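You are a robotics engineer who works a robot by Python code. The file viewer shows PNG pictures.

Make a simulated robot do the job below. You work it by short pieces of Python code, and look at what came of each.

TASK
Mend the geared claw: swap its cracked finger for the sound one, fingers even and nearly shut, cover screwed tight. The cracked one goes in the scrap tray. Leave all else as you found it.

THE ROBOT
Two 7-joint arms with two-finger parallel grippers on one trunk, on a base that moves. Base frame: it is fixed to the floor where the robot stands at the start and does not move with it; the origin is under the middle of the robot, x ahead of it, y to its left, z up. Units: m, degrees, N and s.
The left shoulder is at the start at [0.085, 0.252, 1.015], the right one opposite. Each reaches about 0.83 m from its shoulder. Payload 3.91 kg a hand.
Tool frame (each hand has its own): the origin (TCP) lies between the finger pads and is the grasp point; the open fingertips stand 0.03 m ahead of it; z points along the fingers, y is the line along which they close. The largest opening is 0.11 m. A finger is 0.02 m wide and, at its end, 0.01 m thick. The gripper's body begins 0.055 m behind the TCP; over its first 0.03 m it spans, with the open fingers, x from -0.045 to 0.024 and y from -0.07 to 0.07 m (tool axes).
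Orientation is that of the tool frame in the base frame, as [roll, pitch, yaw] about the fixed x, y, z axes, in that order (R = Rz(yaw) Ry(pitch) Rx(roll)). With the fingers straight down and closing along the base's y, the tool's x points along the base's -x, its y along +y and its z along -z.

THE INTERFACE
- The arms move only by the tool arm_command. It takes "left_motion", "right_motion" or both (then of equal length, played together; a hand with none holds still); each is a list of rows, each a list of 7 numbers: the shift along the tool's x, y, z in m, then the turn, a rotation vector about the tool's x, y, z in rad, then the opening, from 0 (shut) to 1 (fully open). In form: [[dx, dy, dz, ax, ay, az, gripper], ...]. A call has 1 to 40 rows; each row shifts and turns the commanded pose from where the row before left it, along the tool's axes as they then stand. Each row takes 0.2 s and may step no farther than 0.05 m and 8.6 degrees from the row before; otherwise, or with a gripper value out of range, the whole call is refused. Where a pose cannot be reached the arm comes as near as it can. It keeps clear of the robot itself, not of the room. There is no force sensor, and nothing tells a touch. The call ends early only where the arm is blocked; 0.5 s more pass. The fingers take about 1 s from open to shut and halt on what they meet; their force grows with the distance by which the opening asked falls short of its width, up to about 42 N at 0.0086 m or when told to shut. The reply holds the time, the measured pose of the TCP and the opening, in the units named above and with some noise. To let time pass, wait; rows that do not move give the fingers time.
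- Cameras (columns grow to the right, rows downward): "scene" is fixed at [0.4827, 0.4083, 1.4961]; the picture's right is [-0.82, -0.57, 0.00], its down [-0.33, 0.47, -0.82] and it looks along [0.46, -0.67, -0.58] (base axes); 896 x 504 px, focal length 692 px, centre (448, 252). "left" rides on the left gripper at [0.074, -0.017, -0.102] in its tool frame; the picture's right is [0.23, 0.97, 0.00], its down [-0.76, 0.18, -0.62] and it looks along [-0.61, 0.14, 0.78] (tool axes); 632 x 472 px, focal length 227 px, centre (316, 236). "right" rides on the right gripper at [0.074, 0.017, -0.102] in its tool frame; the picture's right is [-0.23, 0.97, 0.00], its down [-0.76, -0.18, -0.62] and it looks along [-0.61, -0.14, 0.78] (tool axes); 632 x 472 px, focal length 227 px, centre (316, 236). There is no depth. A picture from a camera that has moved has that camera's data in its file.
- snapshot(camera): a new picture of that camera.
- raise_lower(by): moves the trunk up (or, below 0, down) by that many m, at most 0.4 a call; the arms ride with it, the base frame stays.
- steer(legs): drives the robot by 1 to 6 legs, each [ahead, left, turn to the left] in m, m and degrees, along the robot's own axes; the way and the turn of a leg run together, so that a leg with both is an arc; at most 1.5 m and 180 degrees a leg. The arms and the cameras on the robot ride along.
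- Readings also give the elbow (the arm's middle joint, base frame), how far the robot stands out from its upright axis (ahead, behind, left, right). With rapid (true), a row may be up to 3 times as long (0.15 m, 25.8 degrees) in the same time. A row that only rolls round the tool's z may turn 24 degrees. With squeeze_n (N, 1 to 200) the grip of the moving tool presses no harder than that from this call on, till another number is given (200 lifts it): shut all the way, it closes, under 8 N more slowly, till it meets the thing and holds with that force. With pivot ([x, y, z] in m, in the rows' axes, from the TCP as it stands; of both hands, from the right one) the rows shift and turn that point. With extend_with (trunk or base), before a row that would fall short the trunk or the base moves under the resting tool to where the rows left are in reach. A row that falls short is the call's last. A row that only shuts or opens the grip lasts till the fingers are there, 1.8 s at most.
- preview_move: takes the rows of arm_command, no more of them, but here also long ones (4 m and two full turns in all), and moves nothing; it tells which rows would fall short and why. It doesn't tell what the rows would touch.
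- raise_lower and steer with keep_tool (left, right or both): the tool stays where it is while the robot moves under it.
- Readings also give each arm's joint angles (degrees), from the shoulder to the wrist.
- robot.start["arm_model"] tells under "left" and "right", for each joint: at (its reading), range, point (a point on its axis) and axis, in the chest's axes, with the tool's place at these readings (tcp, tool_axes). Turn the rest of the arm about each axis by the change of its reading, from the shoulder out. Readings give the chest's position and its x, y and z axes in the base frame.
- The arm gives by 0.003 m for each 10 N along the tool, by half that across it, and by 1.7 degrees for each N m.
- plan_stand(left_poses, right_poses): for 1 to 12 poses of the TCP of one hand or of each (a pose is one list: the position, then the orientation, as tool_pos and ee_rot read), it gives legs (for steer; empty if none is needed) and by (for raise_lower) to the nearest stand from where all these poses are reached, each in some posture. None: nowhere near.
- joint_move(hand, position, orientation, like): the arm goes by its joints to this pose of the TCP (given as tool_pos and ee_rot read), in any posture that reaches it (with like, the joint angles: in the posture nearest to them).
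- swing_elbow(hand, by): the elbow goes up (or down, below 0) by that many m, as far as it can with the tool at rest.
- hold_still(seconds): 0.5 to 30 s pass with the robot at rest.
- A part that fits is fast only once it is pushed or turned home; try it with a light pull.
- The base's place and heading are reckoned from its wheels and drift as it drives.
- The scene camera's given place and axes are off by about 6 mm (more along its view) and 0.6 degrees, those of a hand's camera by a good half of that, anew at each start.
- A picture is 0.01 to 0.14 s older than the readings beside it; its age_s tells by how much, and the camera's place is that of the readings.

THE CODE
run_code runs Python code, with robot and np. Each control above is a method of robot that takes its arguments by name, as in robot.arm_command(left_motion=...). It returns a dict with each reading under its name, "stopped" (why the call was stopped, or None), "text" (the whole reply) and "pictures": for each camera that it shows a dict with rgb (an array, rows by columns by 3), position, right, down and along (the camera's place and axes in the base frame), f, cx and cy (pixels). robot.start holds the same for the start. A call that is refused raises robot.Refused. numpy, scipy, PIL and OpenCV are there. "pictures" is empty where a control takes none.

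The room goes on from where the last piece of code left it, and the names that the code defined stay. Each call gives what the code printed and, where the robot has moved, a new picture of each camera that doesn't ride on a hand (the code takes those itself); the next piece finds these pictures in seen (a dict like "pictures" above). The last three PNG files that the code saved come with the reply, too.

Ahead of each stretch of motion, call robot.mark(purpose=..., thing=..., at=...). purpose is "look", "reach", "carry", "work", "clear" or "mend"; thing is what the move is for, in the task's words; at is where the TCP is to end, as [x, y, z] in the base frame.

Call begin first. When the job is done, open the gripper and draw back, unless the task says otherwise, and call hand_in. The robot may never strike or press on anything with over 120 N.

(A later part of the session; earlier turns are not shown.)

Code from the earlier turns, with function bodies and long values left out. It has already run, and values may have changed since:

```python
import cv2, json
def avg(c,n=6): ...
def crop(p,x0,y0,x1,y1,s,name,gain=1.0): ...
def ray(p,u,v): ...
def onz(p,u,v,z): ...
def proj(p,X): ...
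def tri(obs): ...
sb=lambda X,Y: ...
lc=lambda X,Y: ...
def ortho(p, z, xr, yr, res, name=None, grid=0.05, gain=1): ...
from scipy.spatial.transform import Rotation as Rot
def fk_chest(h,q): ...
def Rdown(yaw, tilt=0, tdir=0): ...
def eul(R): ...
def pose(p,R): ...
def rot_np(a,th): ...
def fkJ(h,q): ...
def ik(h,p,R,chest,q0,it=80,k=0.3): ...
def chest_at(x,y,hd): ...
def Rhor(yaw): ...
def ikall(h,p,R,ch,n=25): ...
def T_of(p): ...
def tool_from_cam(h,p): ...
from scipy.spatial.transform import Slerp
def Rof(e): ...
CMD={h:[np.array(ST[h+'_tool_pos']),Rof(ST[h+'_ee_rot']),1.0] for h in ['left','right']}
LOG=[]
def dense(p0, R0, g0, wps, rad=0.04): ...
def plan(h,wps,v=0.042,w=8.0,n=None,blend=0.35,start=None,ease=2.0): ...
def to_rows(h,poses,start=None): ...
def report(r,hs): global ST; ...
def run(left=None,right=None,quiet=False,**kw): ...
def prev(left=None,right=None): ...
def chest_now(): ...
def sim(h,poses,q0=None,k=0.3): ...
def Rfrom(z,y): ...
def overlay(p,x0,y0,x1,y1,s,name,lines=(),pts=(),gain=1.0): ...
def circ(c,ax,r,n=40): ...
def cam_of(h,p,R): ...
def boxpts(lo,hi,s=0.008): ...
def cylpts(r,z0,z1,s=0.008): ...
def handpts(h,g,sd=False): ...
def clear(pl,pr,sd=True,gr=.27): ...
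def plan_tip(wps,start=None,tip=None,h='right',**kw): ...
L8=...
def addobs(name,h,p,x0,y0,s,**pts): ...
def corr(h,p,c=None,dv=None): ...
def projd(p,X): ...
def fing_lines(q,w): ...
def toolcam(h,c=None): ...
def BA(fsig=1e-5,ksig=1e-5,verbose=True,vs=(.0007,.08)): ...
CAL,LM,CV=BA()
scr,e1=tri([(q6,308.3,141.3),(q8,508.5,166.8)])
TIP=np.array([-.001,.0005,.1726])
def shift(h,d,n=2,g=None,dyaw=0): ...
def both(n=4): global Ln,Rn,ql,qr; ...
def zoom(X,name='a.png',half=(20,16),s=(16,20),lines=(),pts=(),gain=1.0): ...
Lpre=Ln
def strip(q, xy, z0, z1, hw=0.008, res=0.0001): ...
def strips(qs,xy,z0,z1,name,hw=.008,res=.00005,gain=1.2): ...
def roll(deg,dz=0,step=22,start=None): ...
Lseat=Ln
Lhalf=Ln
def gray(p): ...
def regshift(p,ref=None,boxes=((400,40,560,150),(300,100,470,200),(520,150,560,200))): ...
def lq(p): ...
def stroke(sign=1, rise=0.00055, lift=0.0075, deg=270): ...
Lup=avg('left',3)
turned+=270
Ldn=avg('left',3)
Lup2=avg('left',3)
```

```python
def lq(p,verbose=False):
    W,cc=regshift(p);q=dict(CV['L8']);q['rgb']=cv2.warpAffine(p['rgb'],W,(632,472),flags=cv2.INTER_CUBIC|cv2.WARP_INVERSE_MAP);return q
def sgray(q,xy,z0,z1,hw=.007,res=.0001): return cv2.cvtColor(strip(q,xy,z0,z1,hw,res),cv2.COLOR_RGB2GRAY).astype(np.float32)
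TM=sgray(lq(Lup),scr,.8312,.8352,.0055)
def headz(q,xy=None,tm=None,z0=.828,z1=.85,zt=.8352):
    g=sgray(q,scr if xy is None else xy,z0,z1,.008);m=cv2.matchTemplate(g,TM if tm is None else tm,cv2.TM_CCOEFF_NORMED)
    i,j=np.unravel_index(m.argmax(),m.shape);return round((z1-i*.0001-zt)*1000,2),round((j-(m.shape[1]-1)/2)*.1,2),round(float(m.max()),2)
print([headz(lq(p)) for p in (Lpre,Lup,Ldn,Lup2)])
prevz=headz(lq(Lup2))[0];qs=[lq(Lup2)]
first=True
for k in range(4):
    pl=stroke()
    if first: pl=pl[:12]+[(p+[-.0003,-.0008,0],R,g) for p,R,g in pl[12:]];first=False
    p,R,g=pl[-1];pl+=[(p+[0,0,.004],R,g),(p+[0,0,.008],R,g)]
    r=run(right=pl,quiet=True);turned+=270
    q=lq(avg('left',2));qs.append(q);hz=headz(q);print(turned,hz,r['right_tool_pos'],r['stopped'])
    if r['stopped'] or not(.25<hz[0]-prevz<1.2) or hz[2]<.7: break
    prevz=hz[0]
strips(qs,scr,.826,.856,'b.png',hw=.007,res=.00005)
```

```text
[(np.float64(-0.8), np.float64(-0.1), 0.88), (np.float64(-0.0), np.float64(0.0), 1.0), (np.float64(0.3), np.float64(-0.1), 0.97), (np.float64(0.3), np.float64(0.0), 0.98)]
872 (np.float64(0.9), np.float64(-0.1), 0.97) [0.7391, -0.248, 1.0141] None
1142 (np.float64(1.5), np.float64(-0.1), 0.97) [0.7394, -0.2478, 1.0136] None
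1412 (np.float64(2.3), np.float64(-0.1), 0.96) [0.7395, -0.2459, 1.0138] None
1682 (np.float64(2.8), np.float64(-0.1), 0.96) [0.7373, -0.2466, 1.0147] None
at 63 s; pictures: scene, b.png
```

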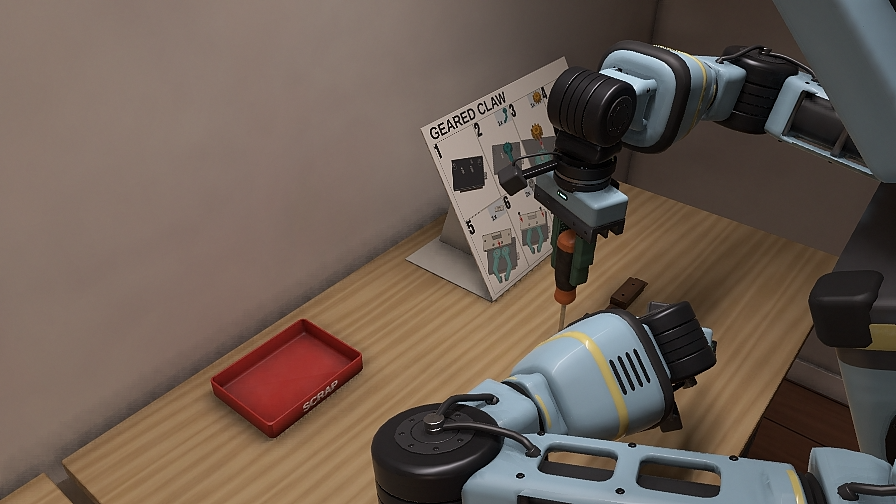

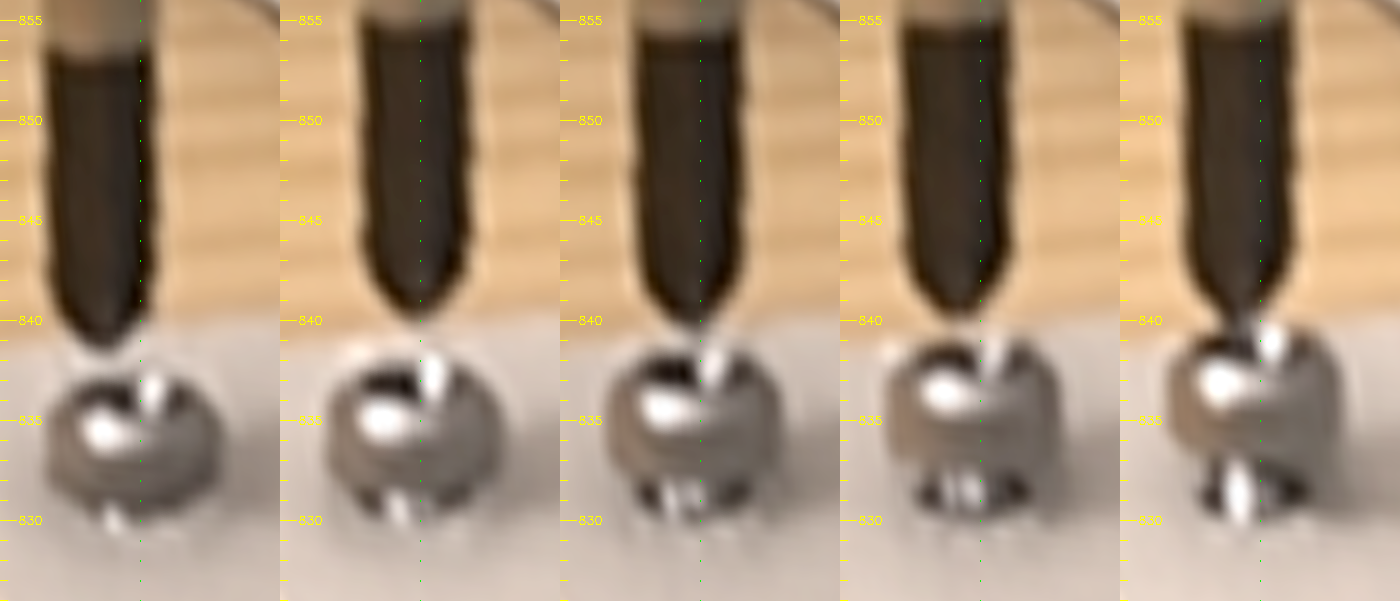

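```python
def bandz(q,xy=None,z0=.84,z1=.875):
    # height and sideways place of the black tip's upper edge
    xy=scr if xy is None else xy
    g=sgray(q,xy,z0,z1,.008);prof=np.sort(g,1)[:,:25].mean(1);d=cv2.GaussianBlur(prof[:,None],(0,0),3)[:,0]
    i=int(np.argmin(np.diff(d)[5:-5]))+6;row=g[i+20:i+50].mean(0);m=row<(row.min()+np.median(np.r_[row[:15],row[-15:]]))/2
    return round(float(z1-i*.0001)*1000,2),round(float((np.nonzero(m)[0].mean()-79.5)*.1),2)
print([bandz(q) for q in qs])
def unscrew_loop(n,q,headf,bandf,bref,e):
    global turned
    qs=[q];prevz=headf(q)[0]
    for k in range(n):
        hz=headf(q);b=bandf(q);dz=np.clip((bref+hz[0]-b[0])/1000,-.002,.002);dl=np.clip((hz[1]-b[1])*.5/1000,-.001,.001)
        p,R,g=CMD['right'];adj=np.array([0,0,dz])+dl*e
        pl=[(p+adj,R,g)] if dz>.0007 else []
        s0=[p+adj,R,g] if pl else None
        st_=stroke(start=s0)
        if not pl: st_=st_[:12]+[(a+adj,b_,c_) for a,b_,c_ in st_[12:]]
        pl+=st_;p,R,g=pl[-1];pl+=[(p+[0,0,.004],R,g),(p+[0,0,.008],R,g)]
        r=run(right=pl,quiet=True);turned+=270
        q=lq(avg('left',2));qs.append(q);hz=headf(q);print(turned,list(map(float,hz)),bandf(q),r['right_tool_pos'],r['stopped'])
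        if r['stopped'] or not(.2<hz[0]-prevz<1.2) or hz[2]<.7: break
        prevz=hz[0]
    return qs
def stroke(sign=1,lift=.0075,deg=270,start=None):
    a=roll(-sign*deg,step=22.6,start=start);p,R,g=a[-1]
    b=[(p-[0,0,lift*.6],R,g),(p-[0,0,lift],R,g)]
    return a+b+roll(sign*deg,step=22.6,start=b[-1])
d_=scr-CV['L8']['position'];d_[2]=0;d_/=np.linalg.norm(d_);eL=np.array([d_[1],-d_[0],0])
qs=unscrew_loop(4,qs[-1],headz,bandz,853.3,eL)
strips(qs,scr,.826,.862,'b.png',hw=.007,res=.00005)
```

```text
[(853.4, -1.9), (854.9, -0.2), (854.3, -0.55), (854.8, -1.2), (854.9, -1.05)]
1952 [3.3, -0.1, 0.95] (857.2, -0.25) [0.7387, -0.2476, 1.0169] None
2222 [3.2, -0.2, 0.96] (856.5, -0.75) [0.7392, -0.2476, 1.016] None
at 75 s; pictures: scene, b.png
```

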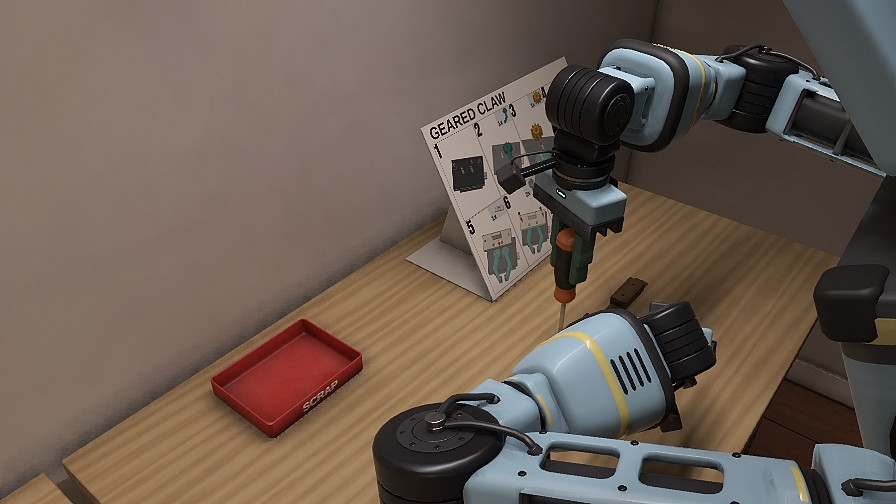

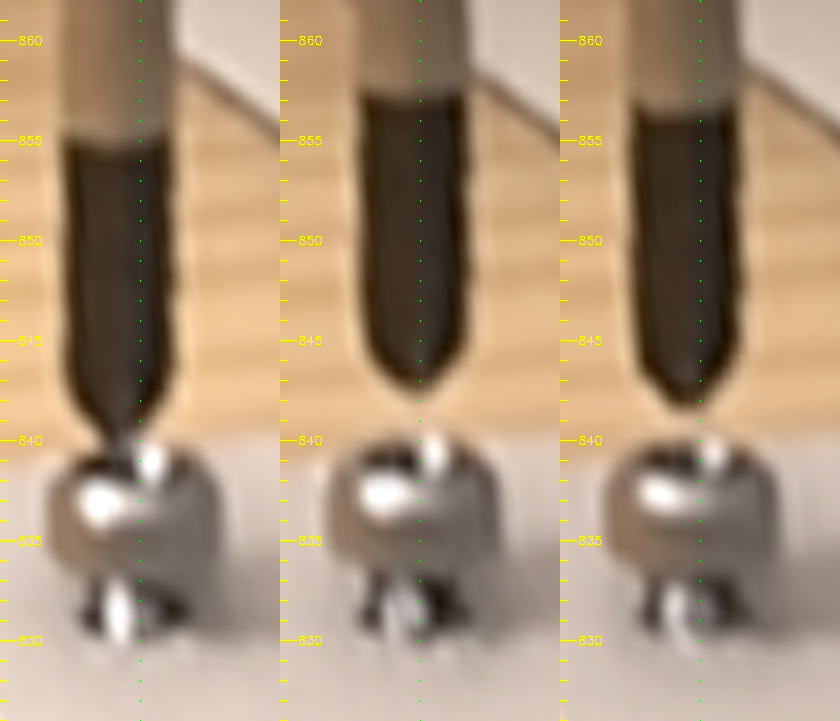

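```python
for i in (5,6,7,8): pass
alignedL=[l[1]['right'] for l in LOG if abs(l[0]['time']-27.4)<.06][0];print(alignedL[0],CMD['right'][0])
tgt=alignedL[0]+np.array([-.0089,-.1115,.002])+np.array([0,-.0006,0])
p,R,g=CMD['right']
yaw0=242
a=plan('right',[(p+[0,-.004,.024],Rdown(yaw0-12)),(tgt+[0,.004,.027],Rdown(yaw0-36)),(tgt,Rdown(yaw0-52))],v=.03)
pl=a+roll(-280,step=23.4,start=a[-1])
print(len(pl),[(x[0]+x[1]@TIP).round(3).tolist() for x in a],np.round(eul(pl[-1][1]),1))
print(clear([CMD['left']],pl))
prev(right=pl)
robot.mark(purpose='reach',thing='right cover screw',at=tgt.tolist())
r=run(right=pl)
both()
scrR=np.array([.7297,-.3596,.835]);zoom(scrR,half=(16,16),s=(20,20))
strips([lq(Ln)],scrR,.826,.862,'b.png',hw=.01)
```

```text
[ 0.7396 -0.246   1.0116] [ 0.7391 -0.2473  1.0167]
21 [[0.739, -0.249, 0.848], [0.739, -0.251, 0.86], [0.738, -0.267, 0.868], [0.735, -0.296, 0.868], [0.733, -0.326, 0.868], [0.73, -0.35, 0.866], [0.73, -0.357, 0.854], [0.73, -0.358, 0.844], [0.73, -0.359, 0.841]] [180.   0.  90.]
[34, 38, 32, 28, 36, 55, 61, 62, 63, 62, 63, 63, 62, 63, 63, 62, 63, 63, 62, 63, 63]
21 rows: every row is in reach
t 79.8 right [ 0.7312 -0.3592  1.0151] [-180.0, 0.0, 90.2] w 0.029 err mm [ 0.5 -1.1  1.5] deg [-0.   0.   0.2] q [135.  33. -97. 106. 104. -88. 158.] stopped None
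tip by right cam pose [ 0.7298 -0.3588  0.841 ]
crop 359 171 scale 20
crop 297 127 scale 20
at 80 s; pictures: scene, a.png, b.png
```

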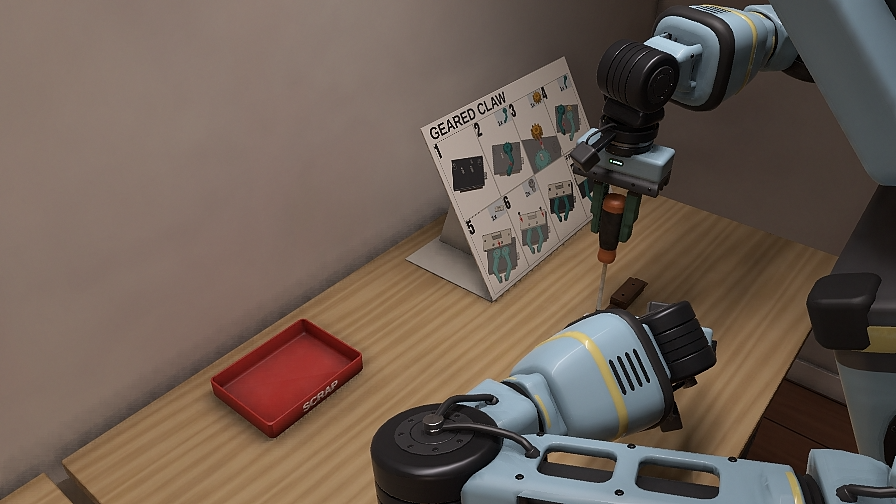

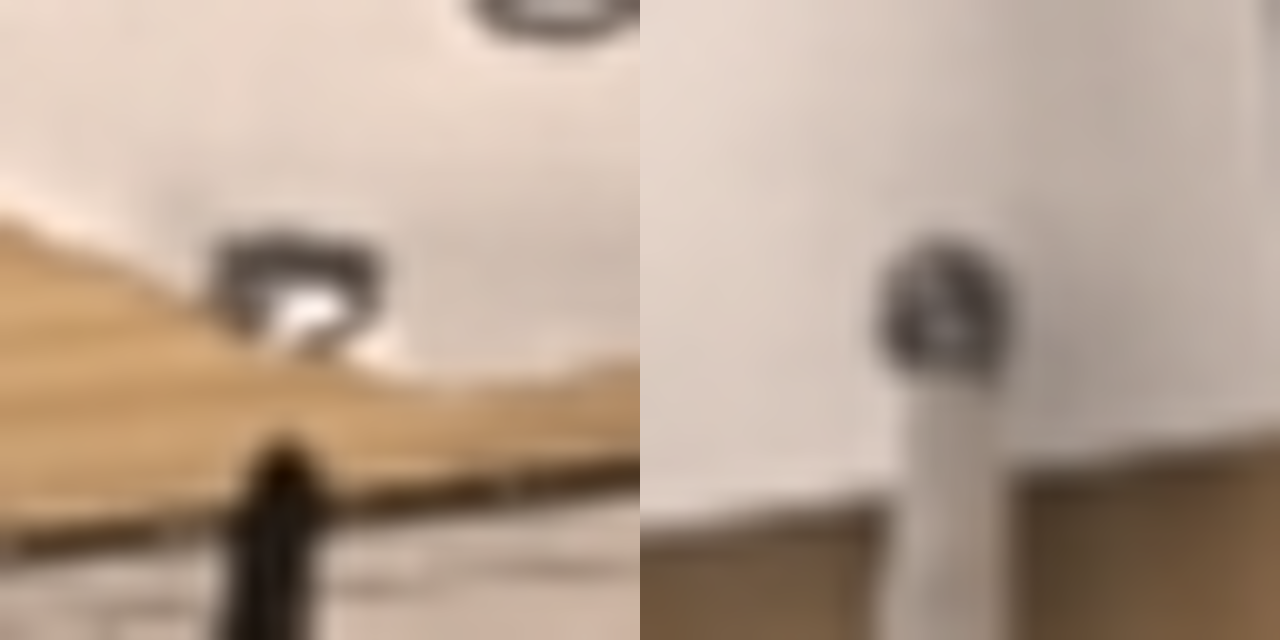

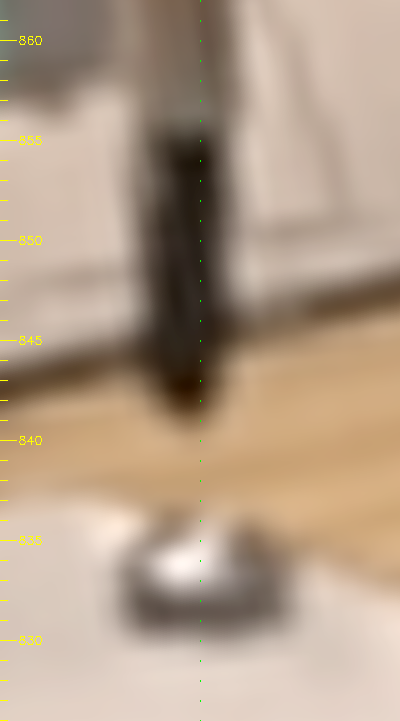

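```python
qR0=lq(Ln)
TMR=sgray(qR0,scrR,.8305,.8350,.0055)
def headzR(q): return headz(q,scrR,TMR,.828,.85,.8350)
def bandzR(q): return bandz(q,scrR)
print(headzR(qR0),bandzR(qR0))
p,R,g=CMD['right']
pl=[(p+[-.0012,.0001,-.002],R,g),(p+[-.0012,.0001,-.006],R,g),(p+[-.0012,.0001,-.010],R,g)]
robot.mark(purpose='work',thing='right cover screw (unscrew)',at=pl[-1][0].tolist())
r=run(right=pl)
both();q1=lq(Ln);print(headzR(q1),bandzR(q1))
zoom(scrR,half=(16,16),s=(20,20))
strips([qR0,q1],scrR,.826,.862,'b.png',hw=.01)
```

```text
(np.float64(0.0), np.float64(0.0), 1.0) (855.3, -0.7)
t 80.7 right [ 0.7307 -0.3583  1.0071] [179.8, 0.3, 90.0] w 0.029 err mm [ 1.2 -0.3  3.5] deg [-0.3 -0.2  0. ] q [134.  33. -98. 106. 103. -88. 158.] stopped None
tip by right cam pose [ 0.7306 -0.3591  0.8347]
(np.float64(-0.5), np.float64(-0.4), 0.93) (847.4, -0.2)
crop 359 172 scale 20
crop 297 129 scale 20
at 81 s; pictures: scene, a.png, b.png
```

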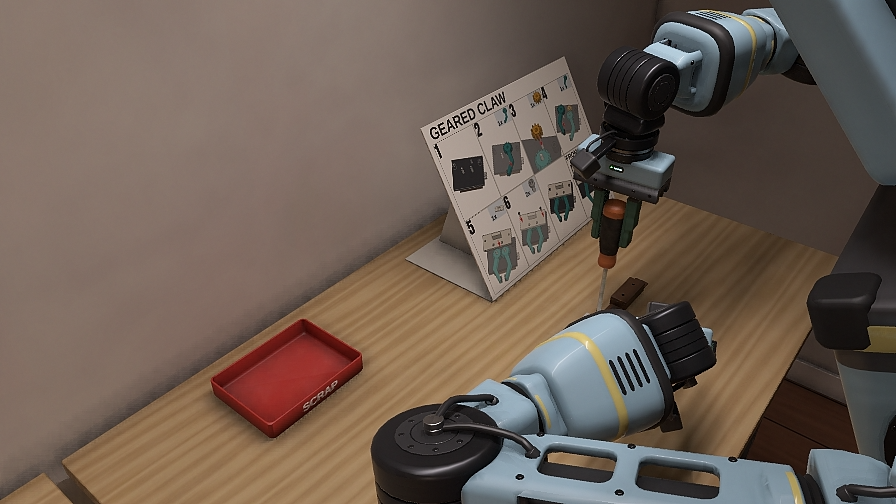

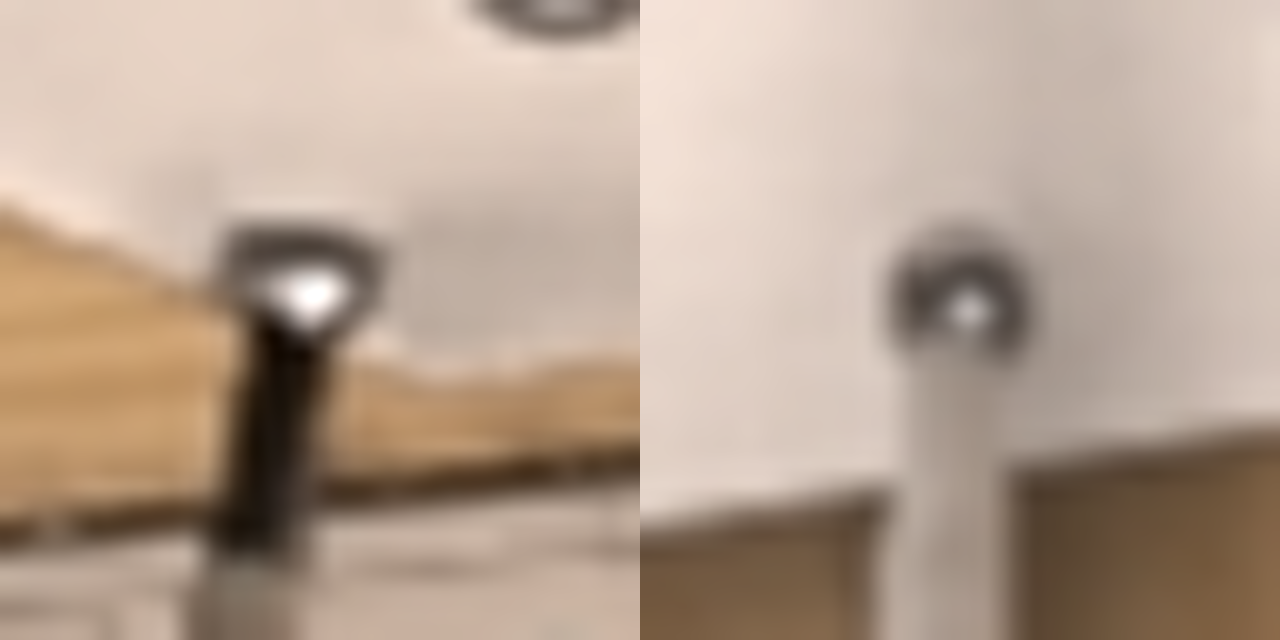

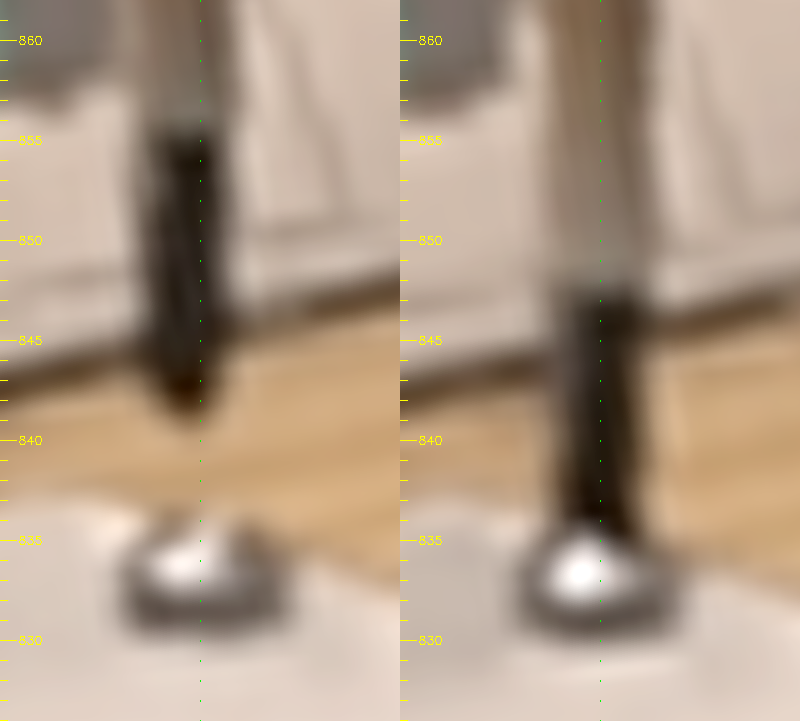

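```python
pl=roll(324,step=23.2);p,R,g=pl[-1];pl+=[(p+[0,0,.004],R,g),(p+[0,0,.008],R,g)]
r=run(right=pl);turned=324
q=lq(avg('left',3));print(headzR(q),bandzR(q));qs=[qR0,q]
d_=scrR-CV['L8']['position'];d_[2]=0;d_/=np.linalg.norm(d_);eR=np.array([d_[1],-d_[0],0])
def unscrew_R(n,q):
    global turned
    qs=[]
    for k in range(n):
        exp=(turned-50)/360*.8;b=bandzR(q);dz=np.clip((852.9+exp-b[0])/1000,-.0015,.002);dl=np.clip((0.0-b[1])*.5/1000,-.001,.001)
        p,R,g=CMD['right'];adj=np.array([0,0,dz])+dl*eR
        pl=[(p+adj,R,g)] if dz>.0009 else []
        st_=stroke(start=[p+adj,R,g] if pl else None)
        if not pl: st_=st_[:12]+[(a+adj,b_,c_) for a,b_,c_ in st_[12:]]
        pl+=st_;p,R,g=pl[-1];pl+=[(p+[0,0,.004],R,g),(p+[0,0,.008],R,g)]
        r=run(right=pl,quiet=True);turned+=270
        q=lq(avg('left',3));qs.append(q);hz=headzR(q);exp=(turned-50)/360*.8
        print(turned,round(exp,2),list(map(float,hz)),bandzR(q),r['right_tool_pos'],r['stopped'])
        if r['stopped'] or abs(hz[0]-exp)>.9: break
    return qs
if headzR(q)[0]>0.1 and not r['stopped']: qs+=unscrew_R(3,q)
strips(qs,scrR,.826,.862,'b.png',hw=.007)
```

```text
t 84.2 right [ 0.7288 -0.3575  1.0112] [-179.9, 0.2, 54.2] w 0.029 err mm [-0.7  0.5 -0.4] deg [-0.1  0.2  0.2] q [ 122.   33.  -82.  106.   96.  -99. -164.] stopped None
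(np.float64(0.1), np.float64(-0.2), 0.95) (850.2, 0.35)
at 84 s; pictures: scene, b.png
```

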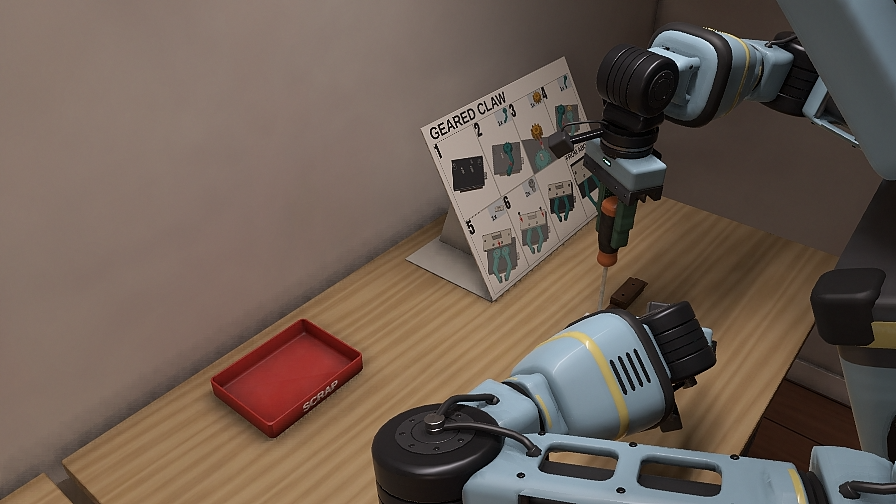

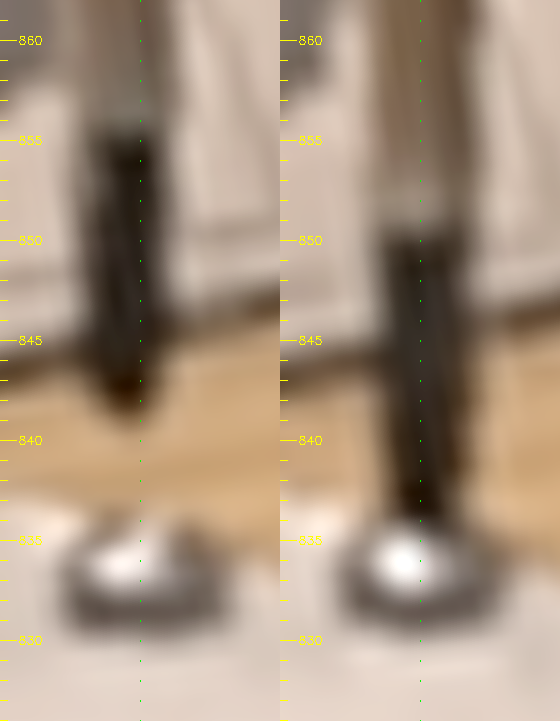

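```python
def unscrew_R(n,q):
    global turned
    qs=[]
    for k in range(n):
        exp=(turned-50)/360*.8;b=bandzR(q);dz=np.clip((852.6+exp-b[0])/1000,-.0015,.003);dl=np.clip((0.0-b[1])*.5/1000,-.001,.001)
        p,R,g=CMD['right'];adj=np.array([0,0,dz])+dl*eR
        pl=[(p+adj,R,g)] if dz>.0009 else []
        st_=stroke(start=[p+adj,R,g] if pl else None)
        if not pl: st_=st_[:12]+[(a+adj,b_,c_) for a,b_,c_ in st_[12:]]
        pl+=st_;p,R,g=pl[-1];pl+=[(p+[0,0,.004],R,g),(p+[0,0,.008],R,g)]
        r=run(right=pl,quiet=True);turned+=270
        q=lq(avg('left',3));qs.append(q);hz=headzR(q);exp=(turned-50)/360*.8
        print(turned,round(exp,2),list(map(float,hz)),bandzR(q),r['right_tool_pos'],CMD['right'][0],r['stopped'])
        if r['stopped'] or abs(hz[0]+.3-exp)>.8: break
    return qs
qs+=unscrew_R(3,q)
strips(qs,scrR,.826,.862,'b.png',hw=.007)
```

```text
594 1.21 [0.1, -0.3, 0.97] (855.9, -0.1) [0.7308, -0.3575, 1.0155] [ 0.7296 -0.3579  1.0151] None
at 90 s; pictures: scene, b.png
```

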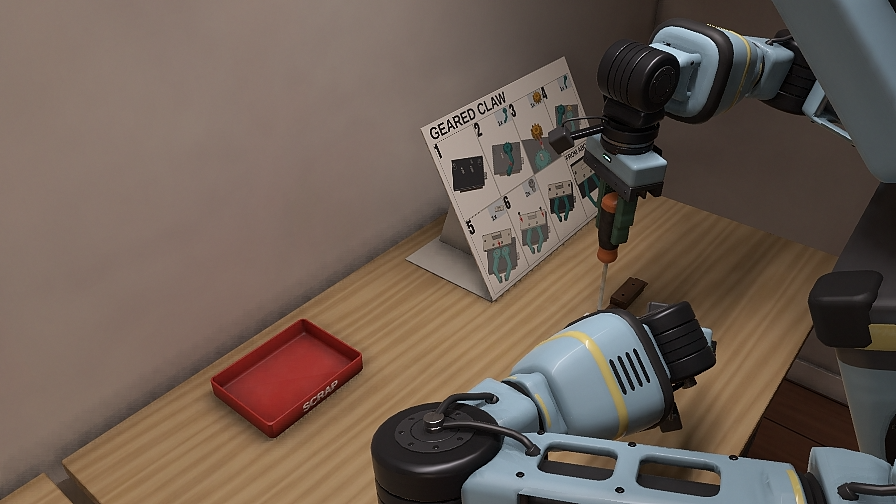

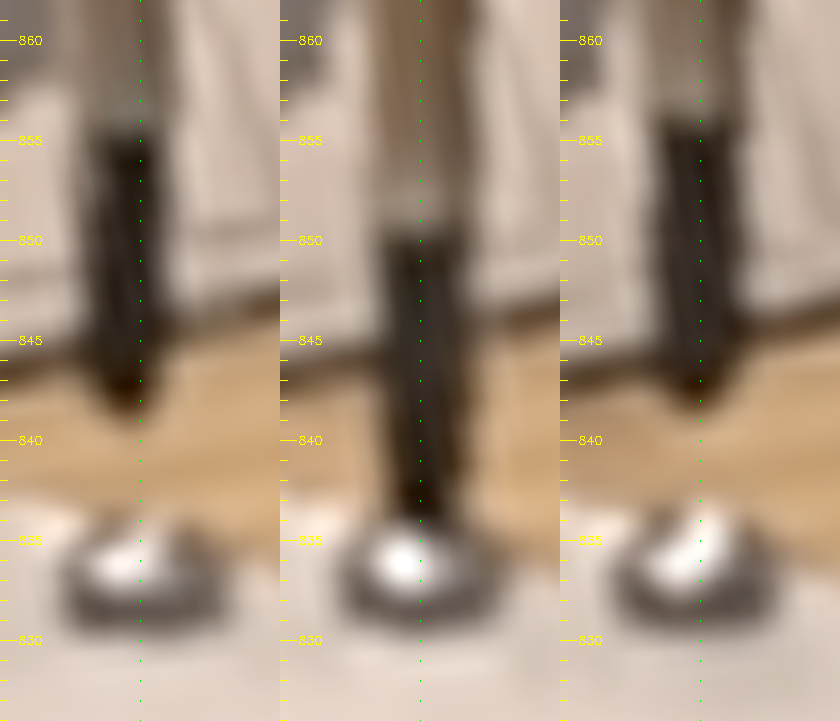

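```python
import time
def lqR(p):
    W,cc=regshift(p,boxes=((300,100,470,176),(385,176,470,200),(290,150,350,190)));q=dict(CV['L8']);q['rgb']=cv2.warpAffine(p['rgb'],W,(632,472),flags=cv2.INTER_CUBIC|cv2.WARP_INVERSE_MAP);return q
q=lqR(avg('left',4));print(headzR(q),bandzR(q));qa=q
b=bandzR(q)[0];dn=(b-(847.4-4.0))/1000
pl=stroke(lift=dn)
r=run(right=pl);time.sleep(.3)
qb=lqR(avg('left',4));print(headzR(qb),bandzR(qb))
strips([qR0,q1,qa,qb],scrR,.826,.862,'b.png',hw=.007)
```

```text
(np.float64(0.1), np.float64(-0.4), 0.97) (855.9, -0.25)
t 96.2 right [ 0.7291 -0.3582  1.0084] [179.4, 0.2, 53.7] w 0.029 err mm [-0.5 -0.3  5.8] deg [-0.52 -0.37 -0.3 ] q [ 124.   33.  -85.  106.   97.  -97. -164.] stopped None
(np.float64(0.7), np.float64(-0.3), 0.96) (847.8, -0.4)
at 96 s; pictures: scene, b.png
```

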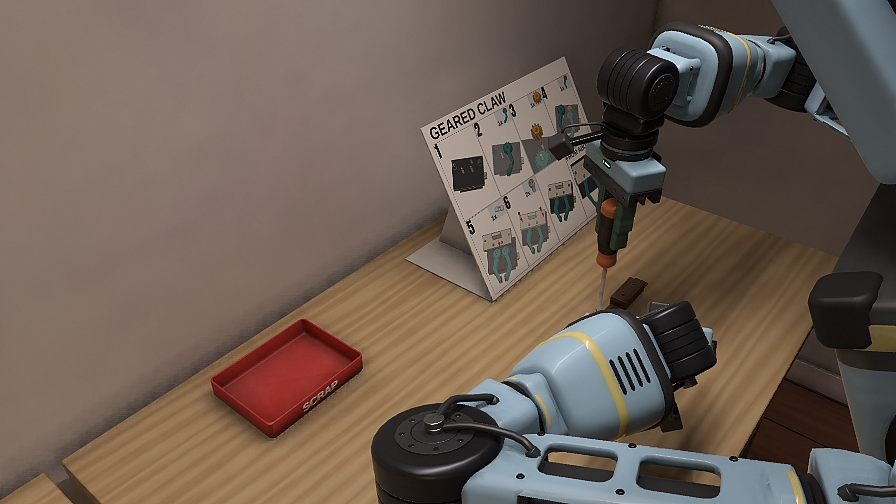

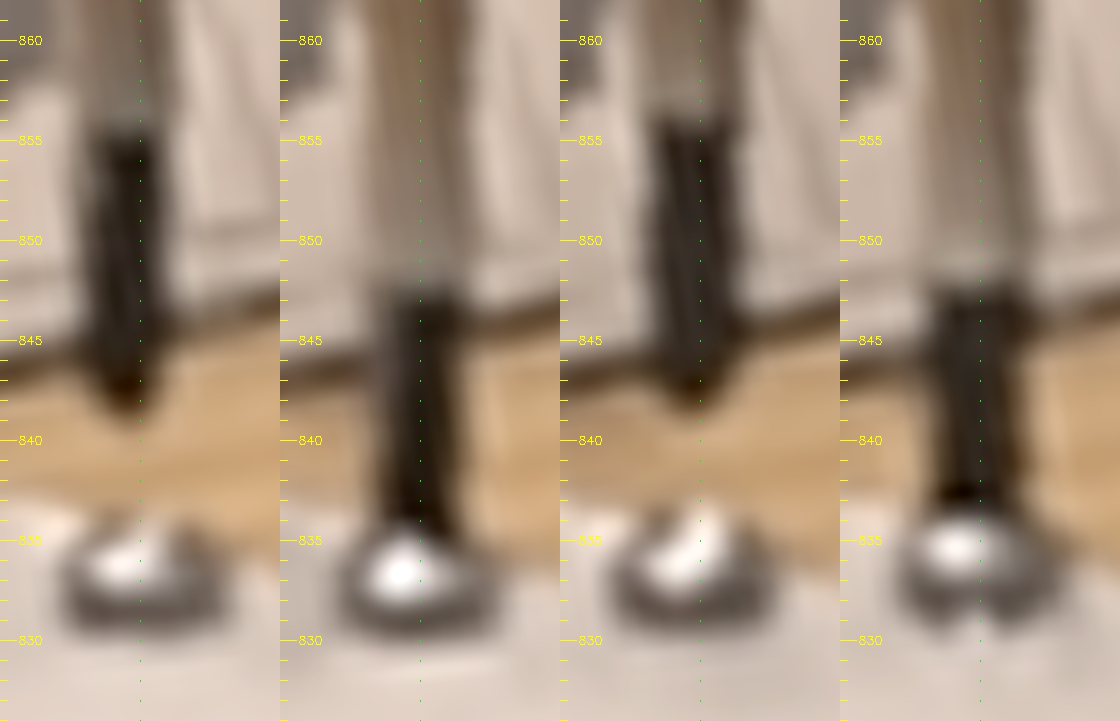

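```python
def cycle(sign,up,dz,deg=270):
    p,R,g=CMD['right'];a=[(p+[0,0,up*.55],R,g),(p+[0,0,up],R,g)]
    return a+stroke(sign,lift=up-dz,deg=deg,start=a[-1])
qs=[qb];b0=bandzR(qb)[0]
for k in range(5):
    r=run(right=cycle(1,.0105,.0007),quiet=True)
    q=lqR(avg('left',3));qs.append(q);hz=headzR(q);b=bandzR(q)
    print(k,list(map(float,hz)),b,r['right_tool_pos'],CMD['right'][0],r['stopped'])
    if r['stopped'] or abs(hz[0]-.7-.6*(k+1))>.7 and abs(b[0]-b0-.6*(k+1))>.7: break
strips(qs,scrR,.826,.862,'b.png',hw=.006)
```

```text
0 [1.2, -0.3, 0.95] (848.0, -0.45) [0.7288, -0.3583, 1.0076] [ 0.7296 -0.3579  1.0033] None
1 [1.4, -0.3, 0.92] (848.8, -0.15) [0.7302, -0.3572, 1.009] [ 0.7296 -0.3579  1.004 ] None
2 [1.9, -0.4, 0.91] (849.0, -0.05) [0.7297, -0.358, 1.0102] [ 0.7296 -0.3579  1.0047] None
3 [2.8, -0.1, 0.91] (850.0, -0.15) [0.7289, -0.3577, 1.0108] [ 0.7296 -0.3579  1.0054] None
4 [3.4, -0.7, 0.88] (850.2, -0.6) [0.729, -0.3573, 1.0112] [ 0.7296 -0.3579  1.0061] None
at 126 s; pictures: scene, b.png
```

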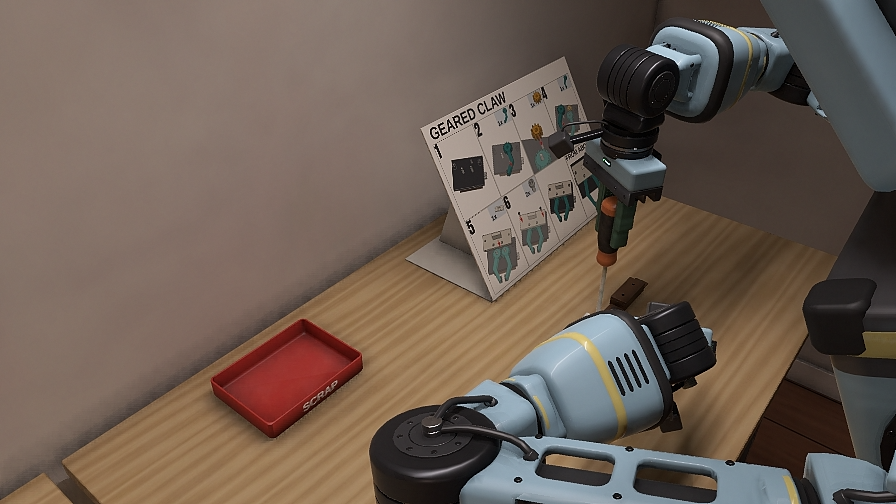

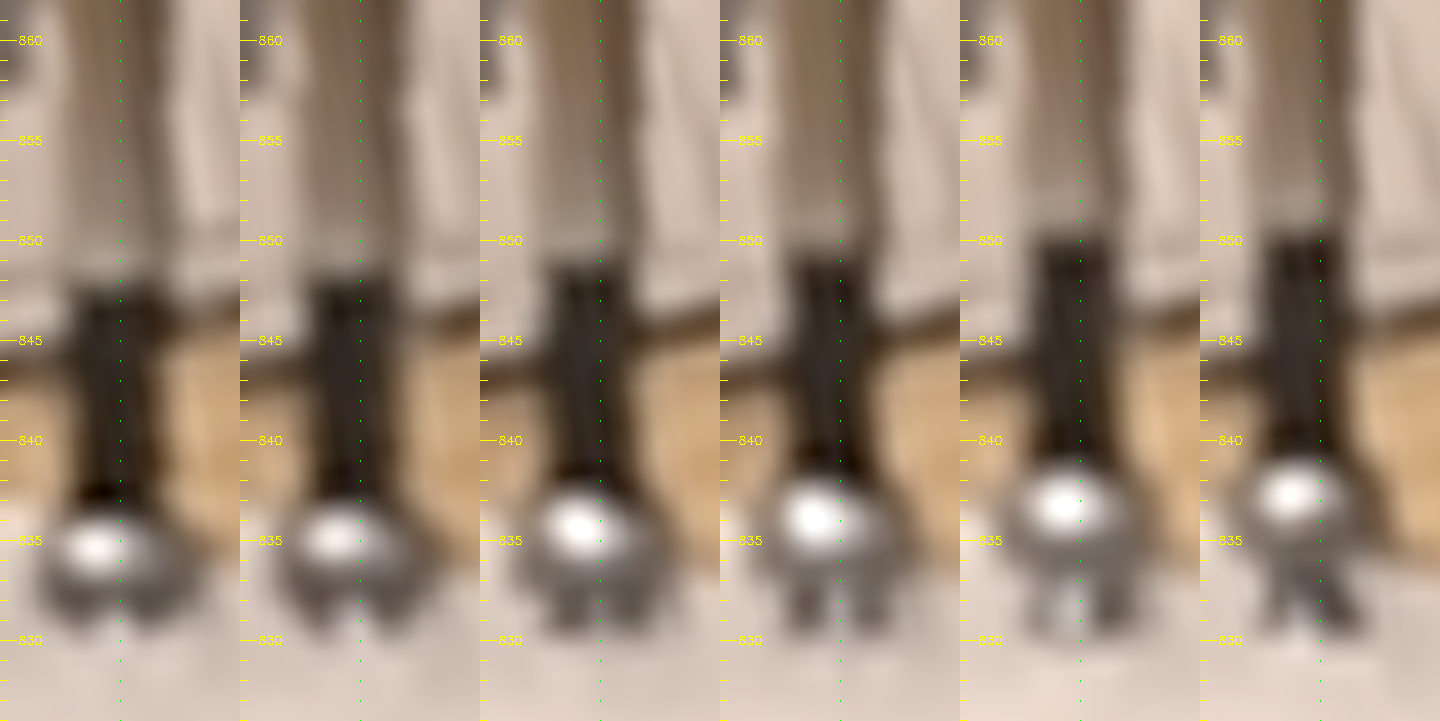

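```python
qa=lqR(avg('left',8))
r=run(right=cycle(1,.0105,.0008,deg=180),quiet=True);time.sleep(.3)
qb=lqR(avg('left',8));print(headzR(qa),bandzR(qa),headzR(qb),bandzR(qb))
strips([q1,qa,qb],scrR,.826,.856,'b.png',hw=.008,res=.00004)
```

```text
(np.float64(3.4), np.float64(-0.7), 0.88) (850.2, -0.6) (np.float64(3.4), np.float64(-0.1), 0.9) (851.1, -0.1)
at 131 s; pictures: scene, b.png
```

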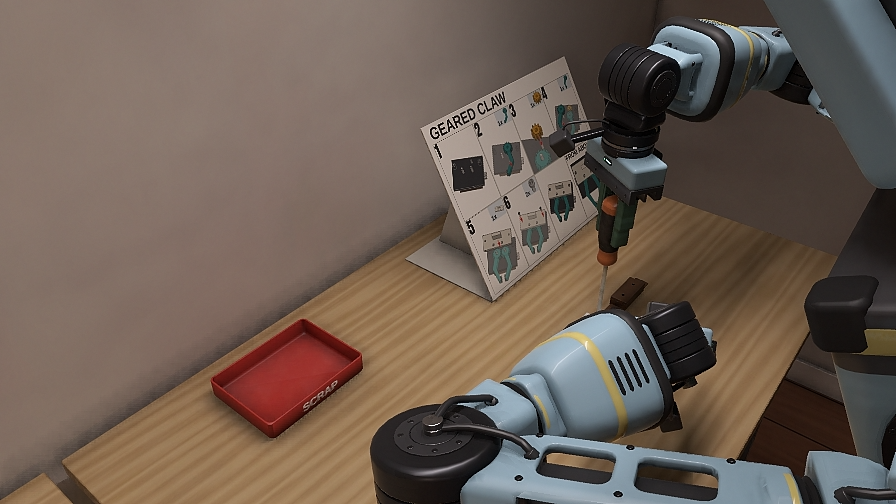

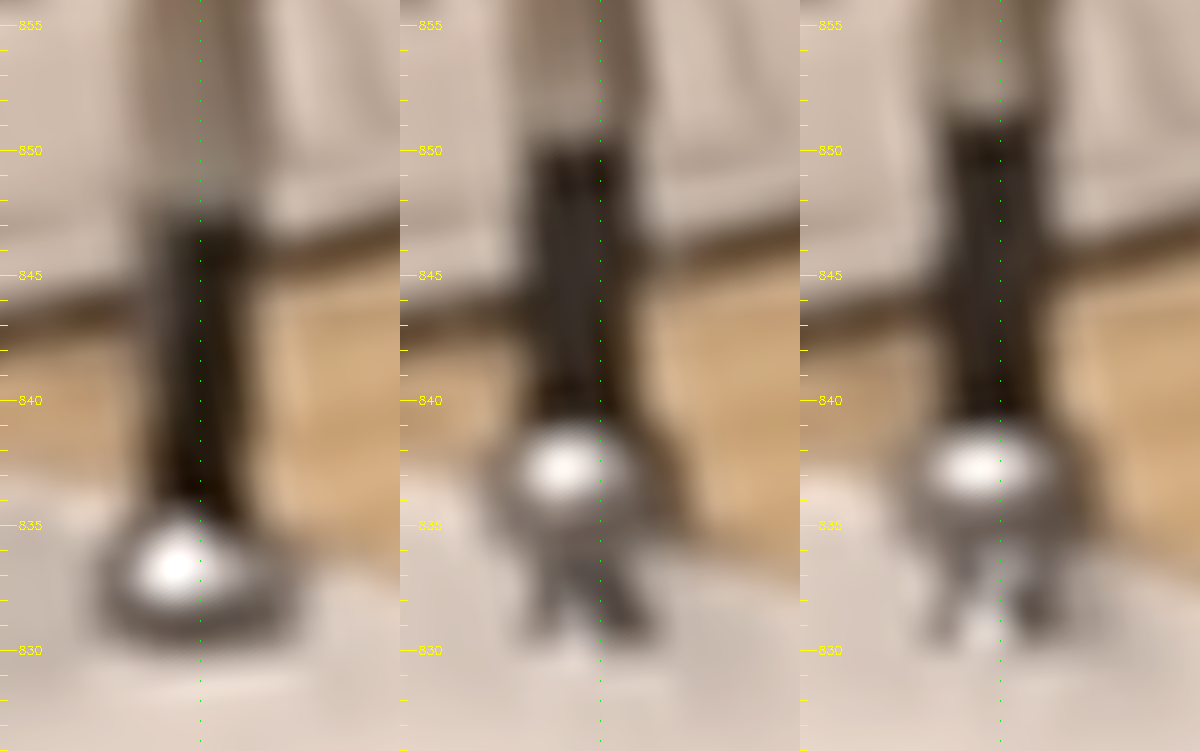

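```python
q5=CV['L5'];q4=CV['R4'];qr2=CV['R2'];ql2=CV['L2'];q8=CV['L8']
for n,(X,Y) in dict(baseFL=(608,553),baseBL=(688,600),baseFR=(482,632)).items(): print(n,onz(q5,140+X/8,40+Y/8,.831))
print('topFL',tri([(q5,140+588/8,40+662/8),(q4,60+768/6,388/6),(qr2,480+968/8,765/8)]))
print('topFR',tri([(q5,140+465/8,40+728/8),(q4,60+475/6,262/6),(qr2,480+682/8,828/8)]))
print('topBL',tri([(q5,140+675/8,40+705/8),(q4,60+748/6,472/6)]))
print('topBR',tri([(q4,60+468/6,342/6),(qr2,480+660/8,898/8)]))
# claw frame
cy_=LM['SL']-LM['SR']+LM['CFL']-LM['CFR']+LM['CBL']-LM['CBR'];cyaw=np.degrees(np.arctan2(-cy_[0],cy_[1]));print('yaw',cyaw)
CO=(LM['PL']+LM['PR'])/2;RC=Rot.from_euler('z',cyaw,degrees=True).as_matrix()
for k in LM: print(k,((LM[k]-CO)@RC*1000).round(1))
# finger top height
print('elbow outer',tri([(ql2,200+780/8,418/8),(q4,60+975/6,35/6),(q8,847/2,185/2)]))
print('crack',tri([(ql2,200+708/8,485/8),(q4,60+903/6,62/6),(q8,828/2,225/2),(q5,263/2,75/2)]))
print('base corner FL',tri([(ql2,200+908/8,460/8),(q4,60+1075/6,143/6),(q8,955/2,62/2)]))
ortho(ql2,.8235,(.58,.78),(-.39,-.21),.0002,'a.png',.02);
ortho(q8,.8235,(.58,.78),(-.39,-.21),.0002,'b.png',.02);
```

```text
baseFL [ 0.7331 -0.2863  0.831 ]
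baseBL [ 0.7432 -0.2874  0.831 ]
baseFR [ 0.7299 -0.324   0.831 ]
topFL (array([ 0.7314, -0.284 ,  0.8456]), [0.0013, 0.002, 0.001])
topFR (array([ 0.7294, -0.3224,  0.8446]), [0.0004, 0.0002, 0.0002])
topBL (array([ 0.743 , -0.2855,  0.8448]), [0.0004, 0.0004])
topBR (array([ 0.7396, -0.3229,  0.8449]), [0.0006, 0.0006])
yaw -4.514731899563933
CBL [45.5 66.  -0.2]
CBR [ 45.5 -65.6  -0.2]
CFL [-11.9  65.8  -0.4]
CFR [-11.8 -65.3  -1.1]
G [-115.9  278.5  -40.3]
H1 [  39.1 -180.8  -35.5]
H2 [  39.3 -217.8  -36.1]
HS1 [  38.6 -153.   -47.1]
HS2 [  39.1 -245.2  -49.1]
KF [388.  -47.6 -48.6]
KL [200.8 -46.7 -48. ]
KR [ 201.  -465.8  -48.4]
PL [ 0.  19.9  0.1]
PR [ -0.  -19.9  -0.1]
SL [23.8 55.7  1.6]
SR [ 23.7 -55.7   1.3]
elbow outer (array([ 0.6581, -0.2528,  0.8234]), [0.0007, 0.0007, 0.0011])
crack (array([ 0.668 , -0.2644,  0.8239]), [0.0004, 0.0002, 0.0002, 0.0004])
base corner FL (array([ 0.6594, -0.2306,  0.8094]), [0.0003, 0.0001, 0.0002])
at 131 s; pictures: a.png, b.png
```

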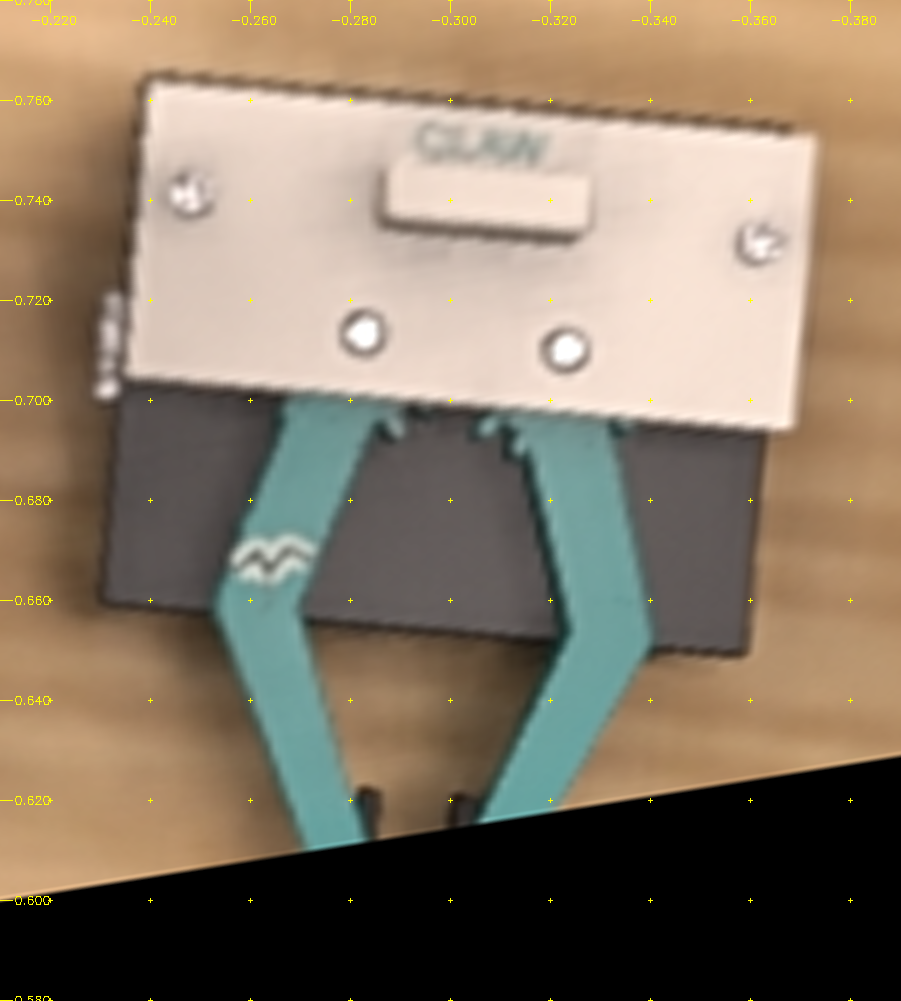

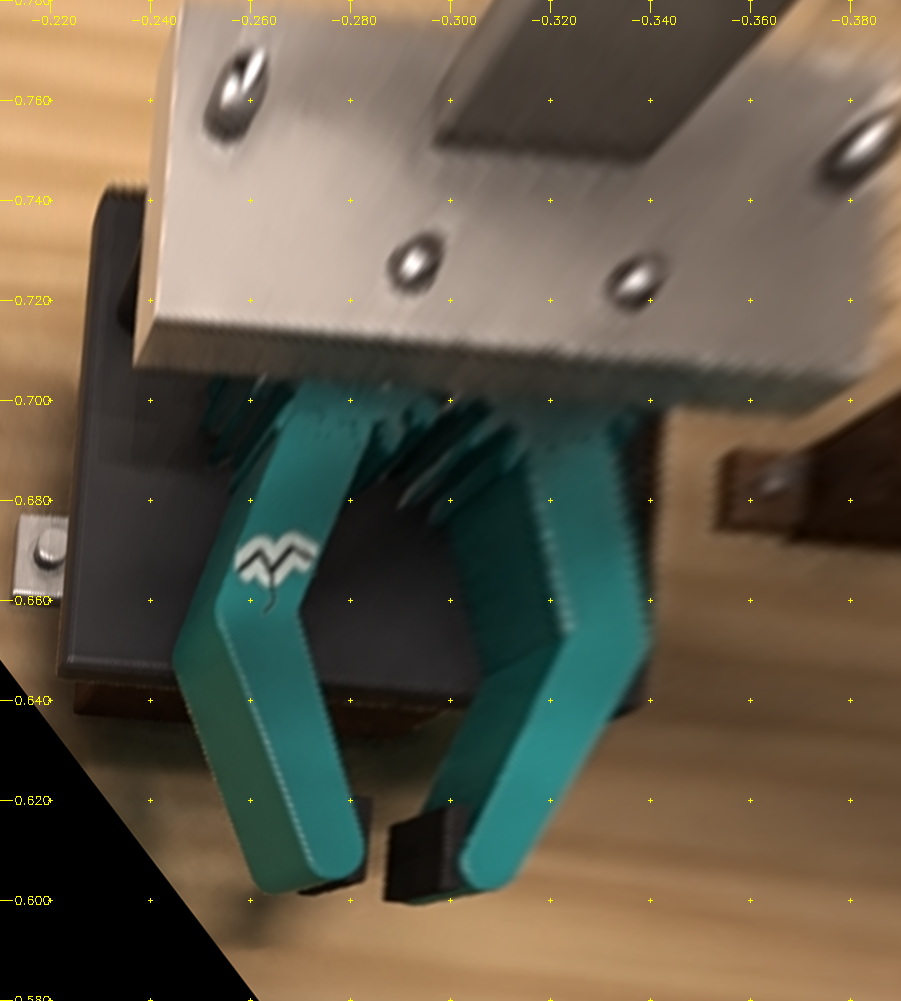

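```python
SEAT_R=[np.array(x) for x in CMD['right'][:2]]
p,R,g=CMD['right']
pr=[(p+[0,0,.005],R,g),(p+[0,0,.012],R,g)];pr+=plan('right',[(p+[0,-.004,.04],R),(np.array([.715,-.56,1.05]),Rdown(234-32))],start=pr[-1],v=.03)
HC=np.array([.7362,-.3040,.863]);RCov=Rdown(85.5)
l0=CMD['left']
pl=[tuple(l0)]*2+plan('left',[([.675,-.29,.95],Slerp([0,1],Rot.from_matrix([l0[1],RCov]))(.35).as_matrix(),.8),([.725,-.302,.94],Slerp([0,1],Rot.from_matrix([l0[1],RCov]))(.8).as_matrix(),.5),(HC+[0,0,.04],RCov,.35)])
print(len(pl),len(pr),clear(pl,pr))
print([round(float((handpts('left',g)@R.T+p)[:,2].min()),3) for p,R,g in pl])
r=prev(left=pl,right=pr)
if 'every row' in r['text']:
    robot.mark(purpose='reach',thing='cover',at=HC.tolist())
    r=run(left=pl,right=pr);time.sleep(.3)
    L9=avg('left',6);q9=corr('left',L9);print(q9['tool'][0])
    crop(L9,0,0,632,400,2,'a.png')
    ortho(q9,.845,(.68,.79),(-.39,-.22),.00015,'b.png',.01);
```

```text
24 12 [62, 62, 64, 73, 103, 115, 122, 131, 147, 161, 170, 170, 166, 160, 150, 142, 136, 117, 102, 92, 92, 101, 107, 109]
[0.864, 0.864, 0.865, 0.869, 0.874, 0.879, 0.885, 0.89, 0.895, 0.899, 0.901, 0.901, 0.9, 0.9, 0.9, 0.9, 0.9, 0.901, 0.899, 0.895, 0.888, 0.88, 0.875, 0.873]
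24 rows: every row is in reach
t 136.2 left [ 0.7343 -0.3061  0.9051] [-179.8, 0.0, -94.3] w 0.039 err mm [-1.9 -2.1  2.1] deg [-0.02 -0.2   0.2 ] q [ 104.   -0.  -78.   82. -106.  100.  -11.] stopped None
t 136.2 right [ 0.7148 -0.561   1.0484] [179.9, 0.1, 22.1] w 0.029 err mm [-0.2 -1.  -1.6] deg [-0.13  0.06  0.1 ] q [ 133.   61.  -88.  107.  101. -102. -158.] stopped None
[ 0.7356 -0.3056  0.9046]
at 136 s; pictures: scene, a.png, b.png
```

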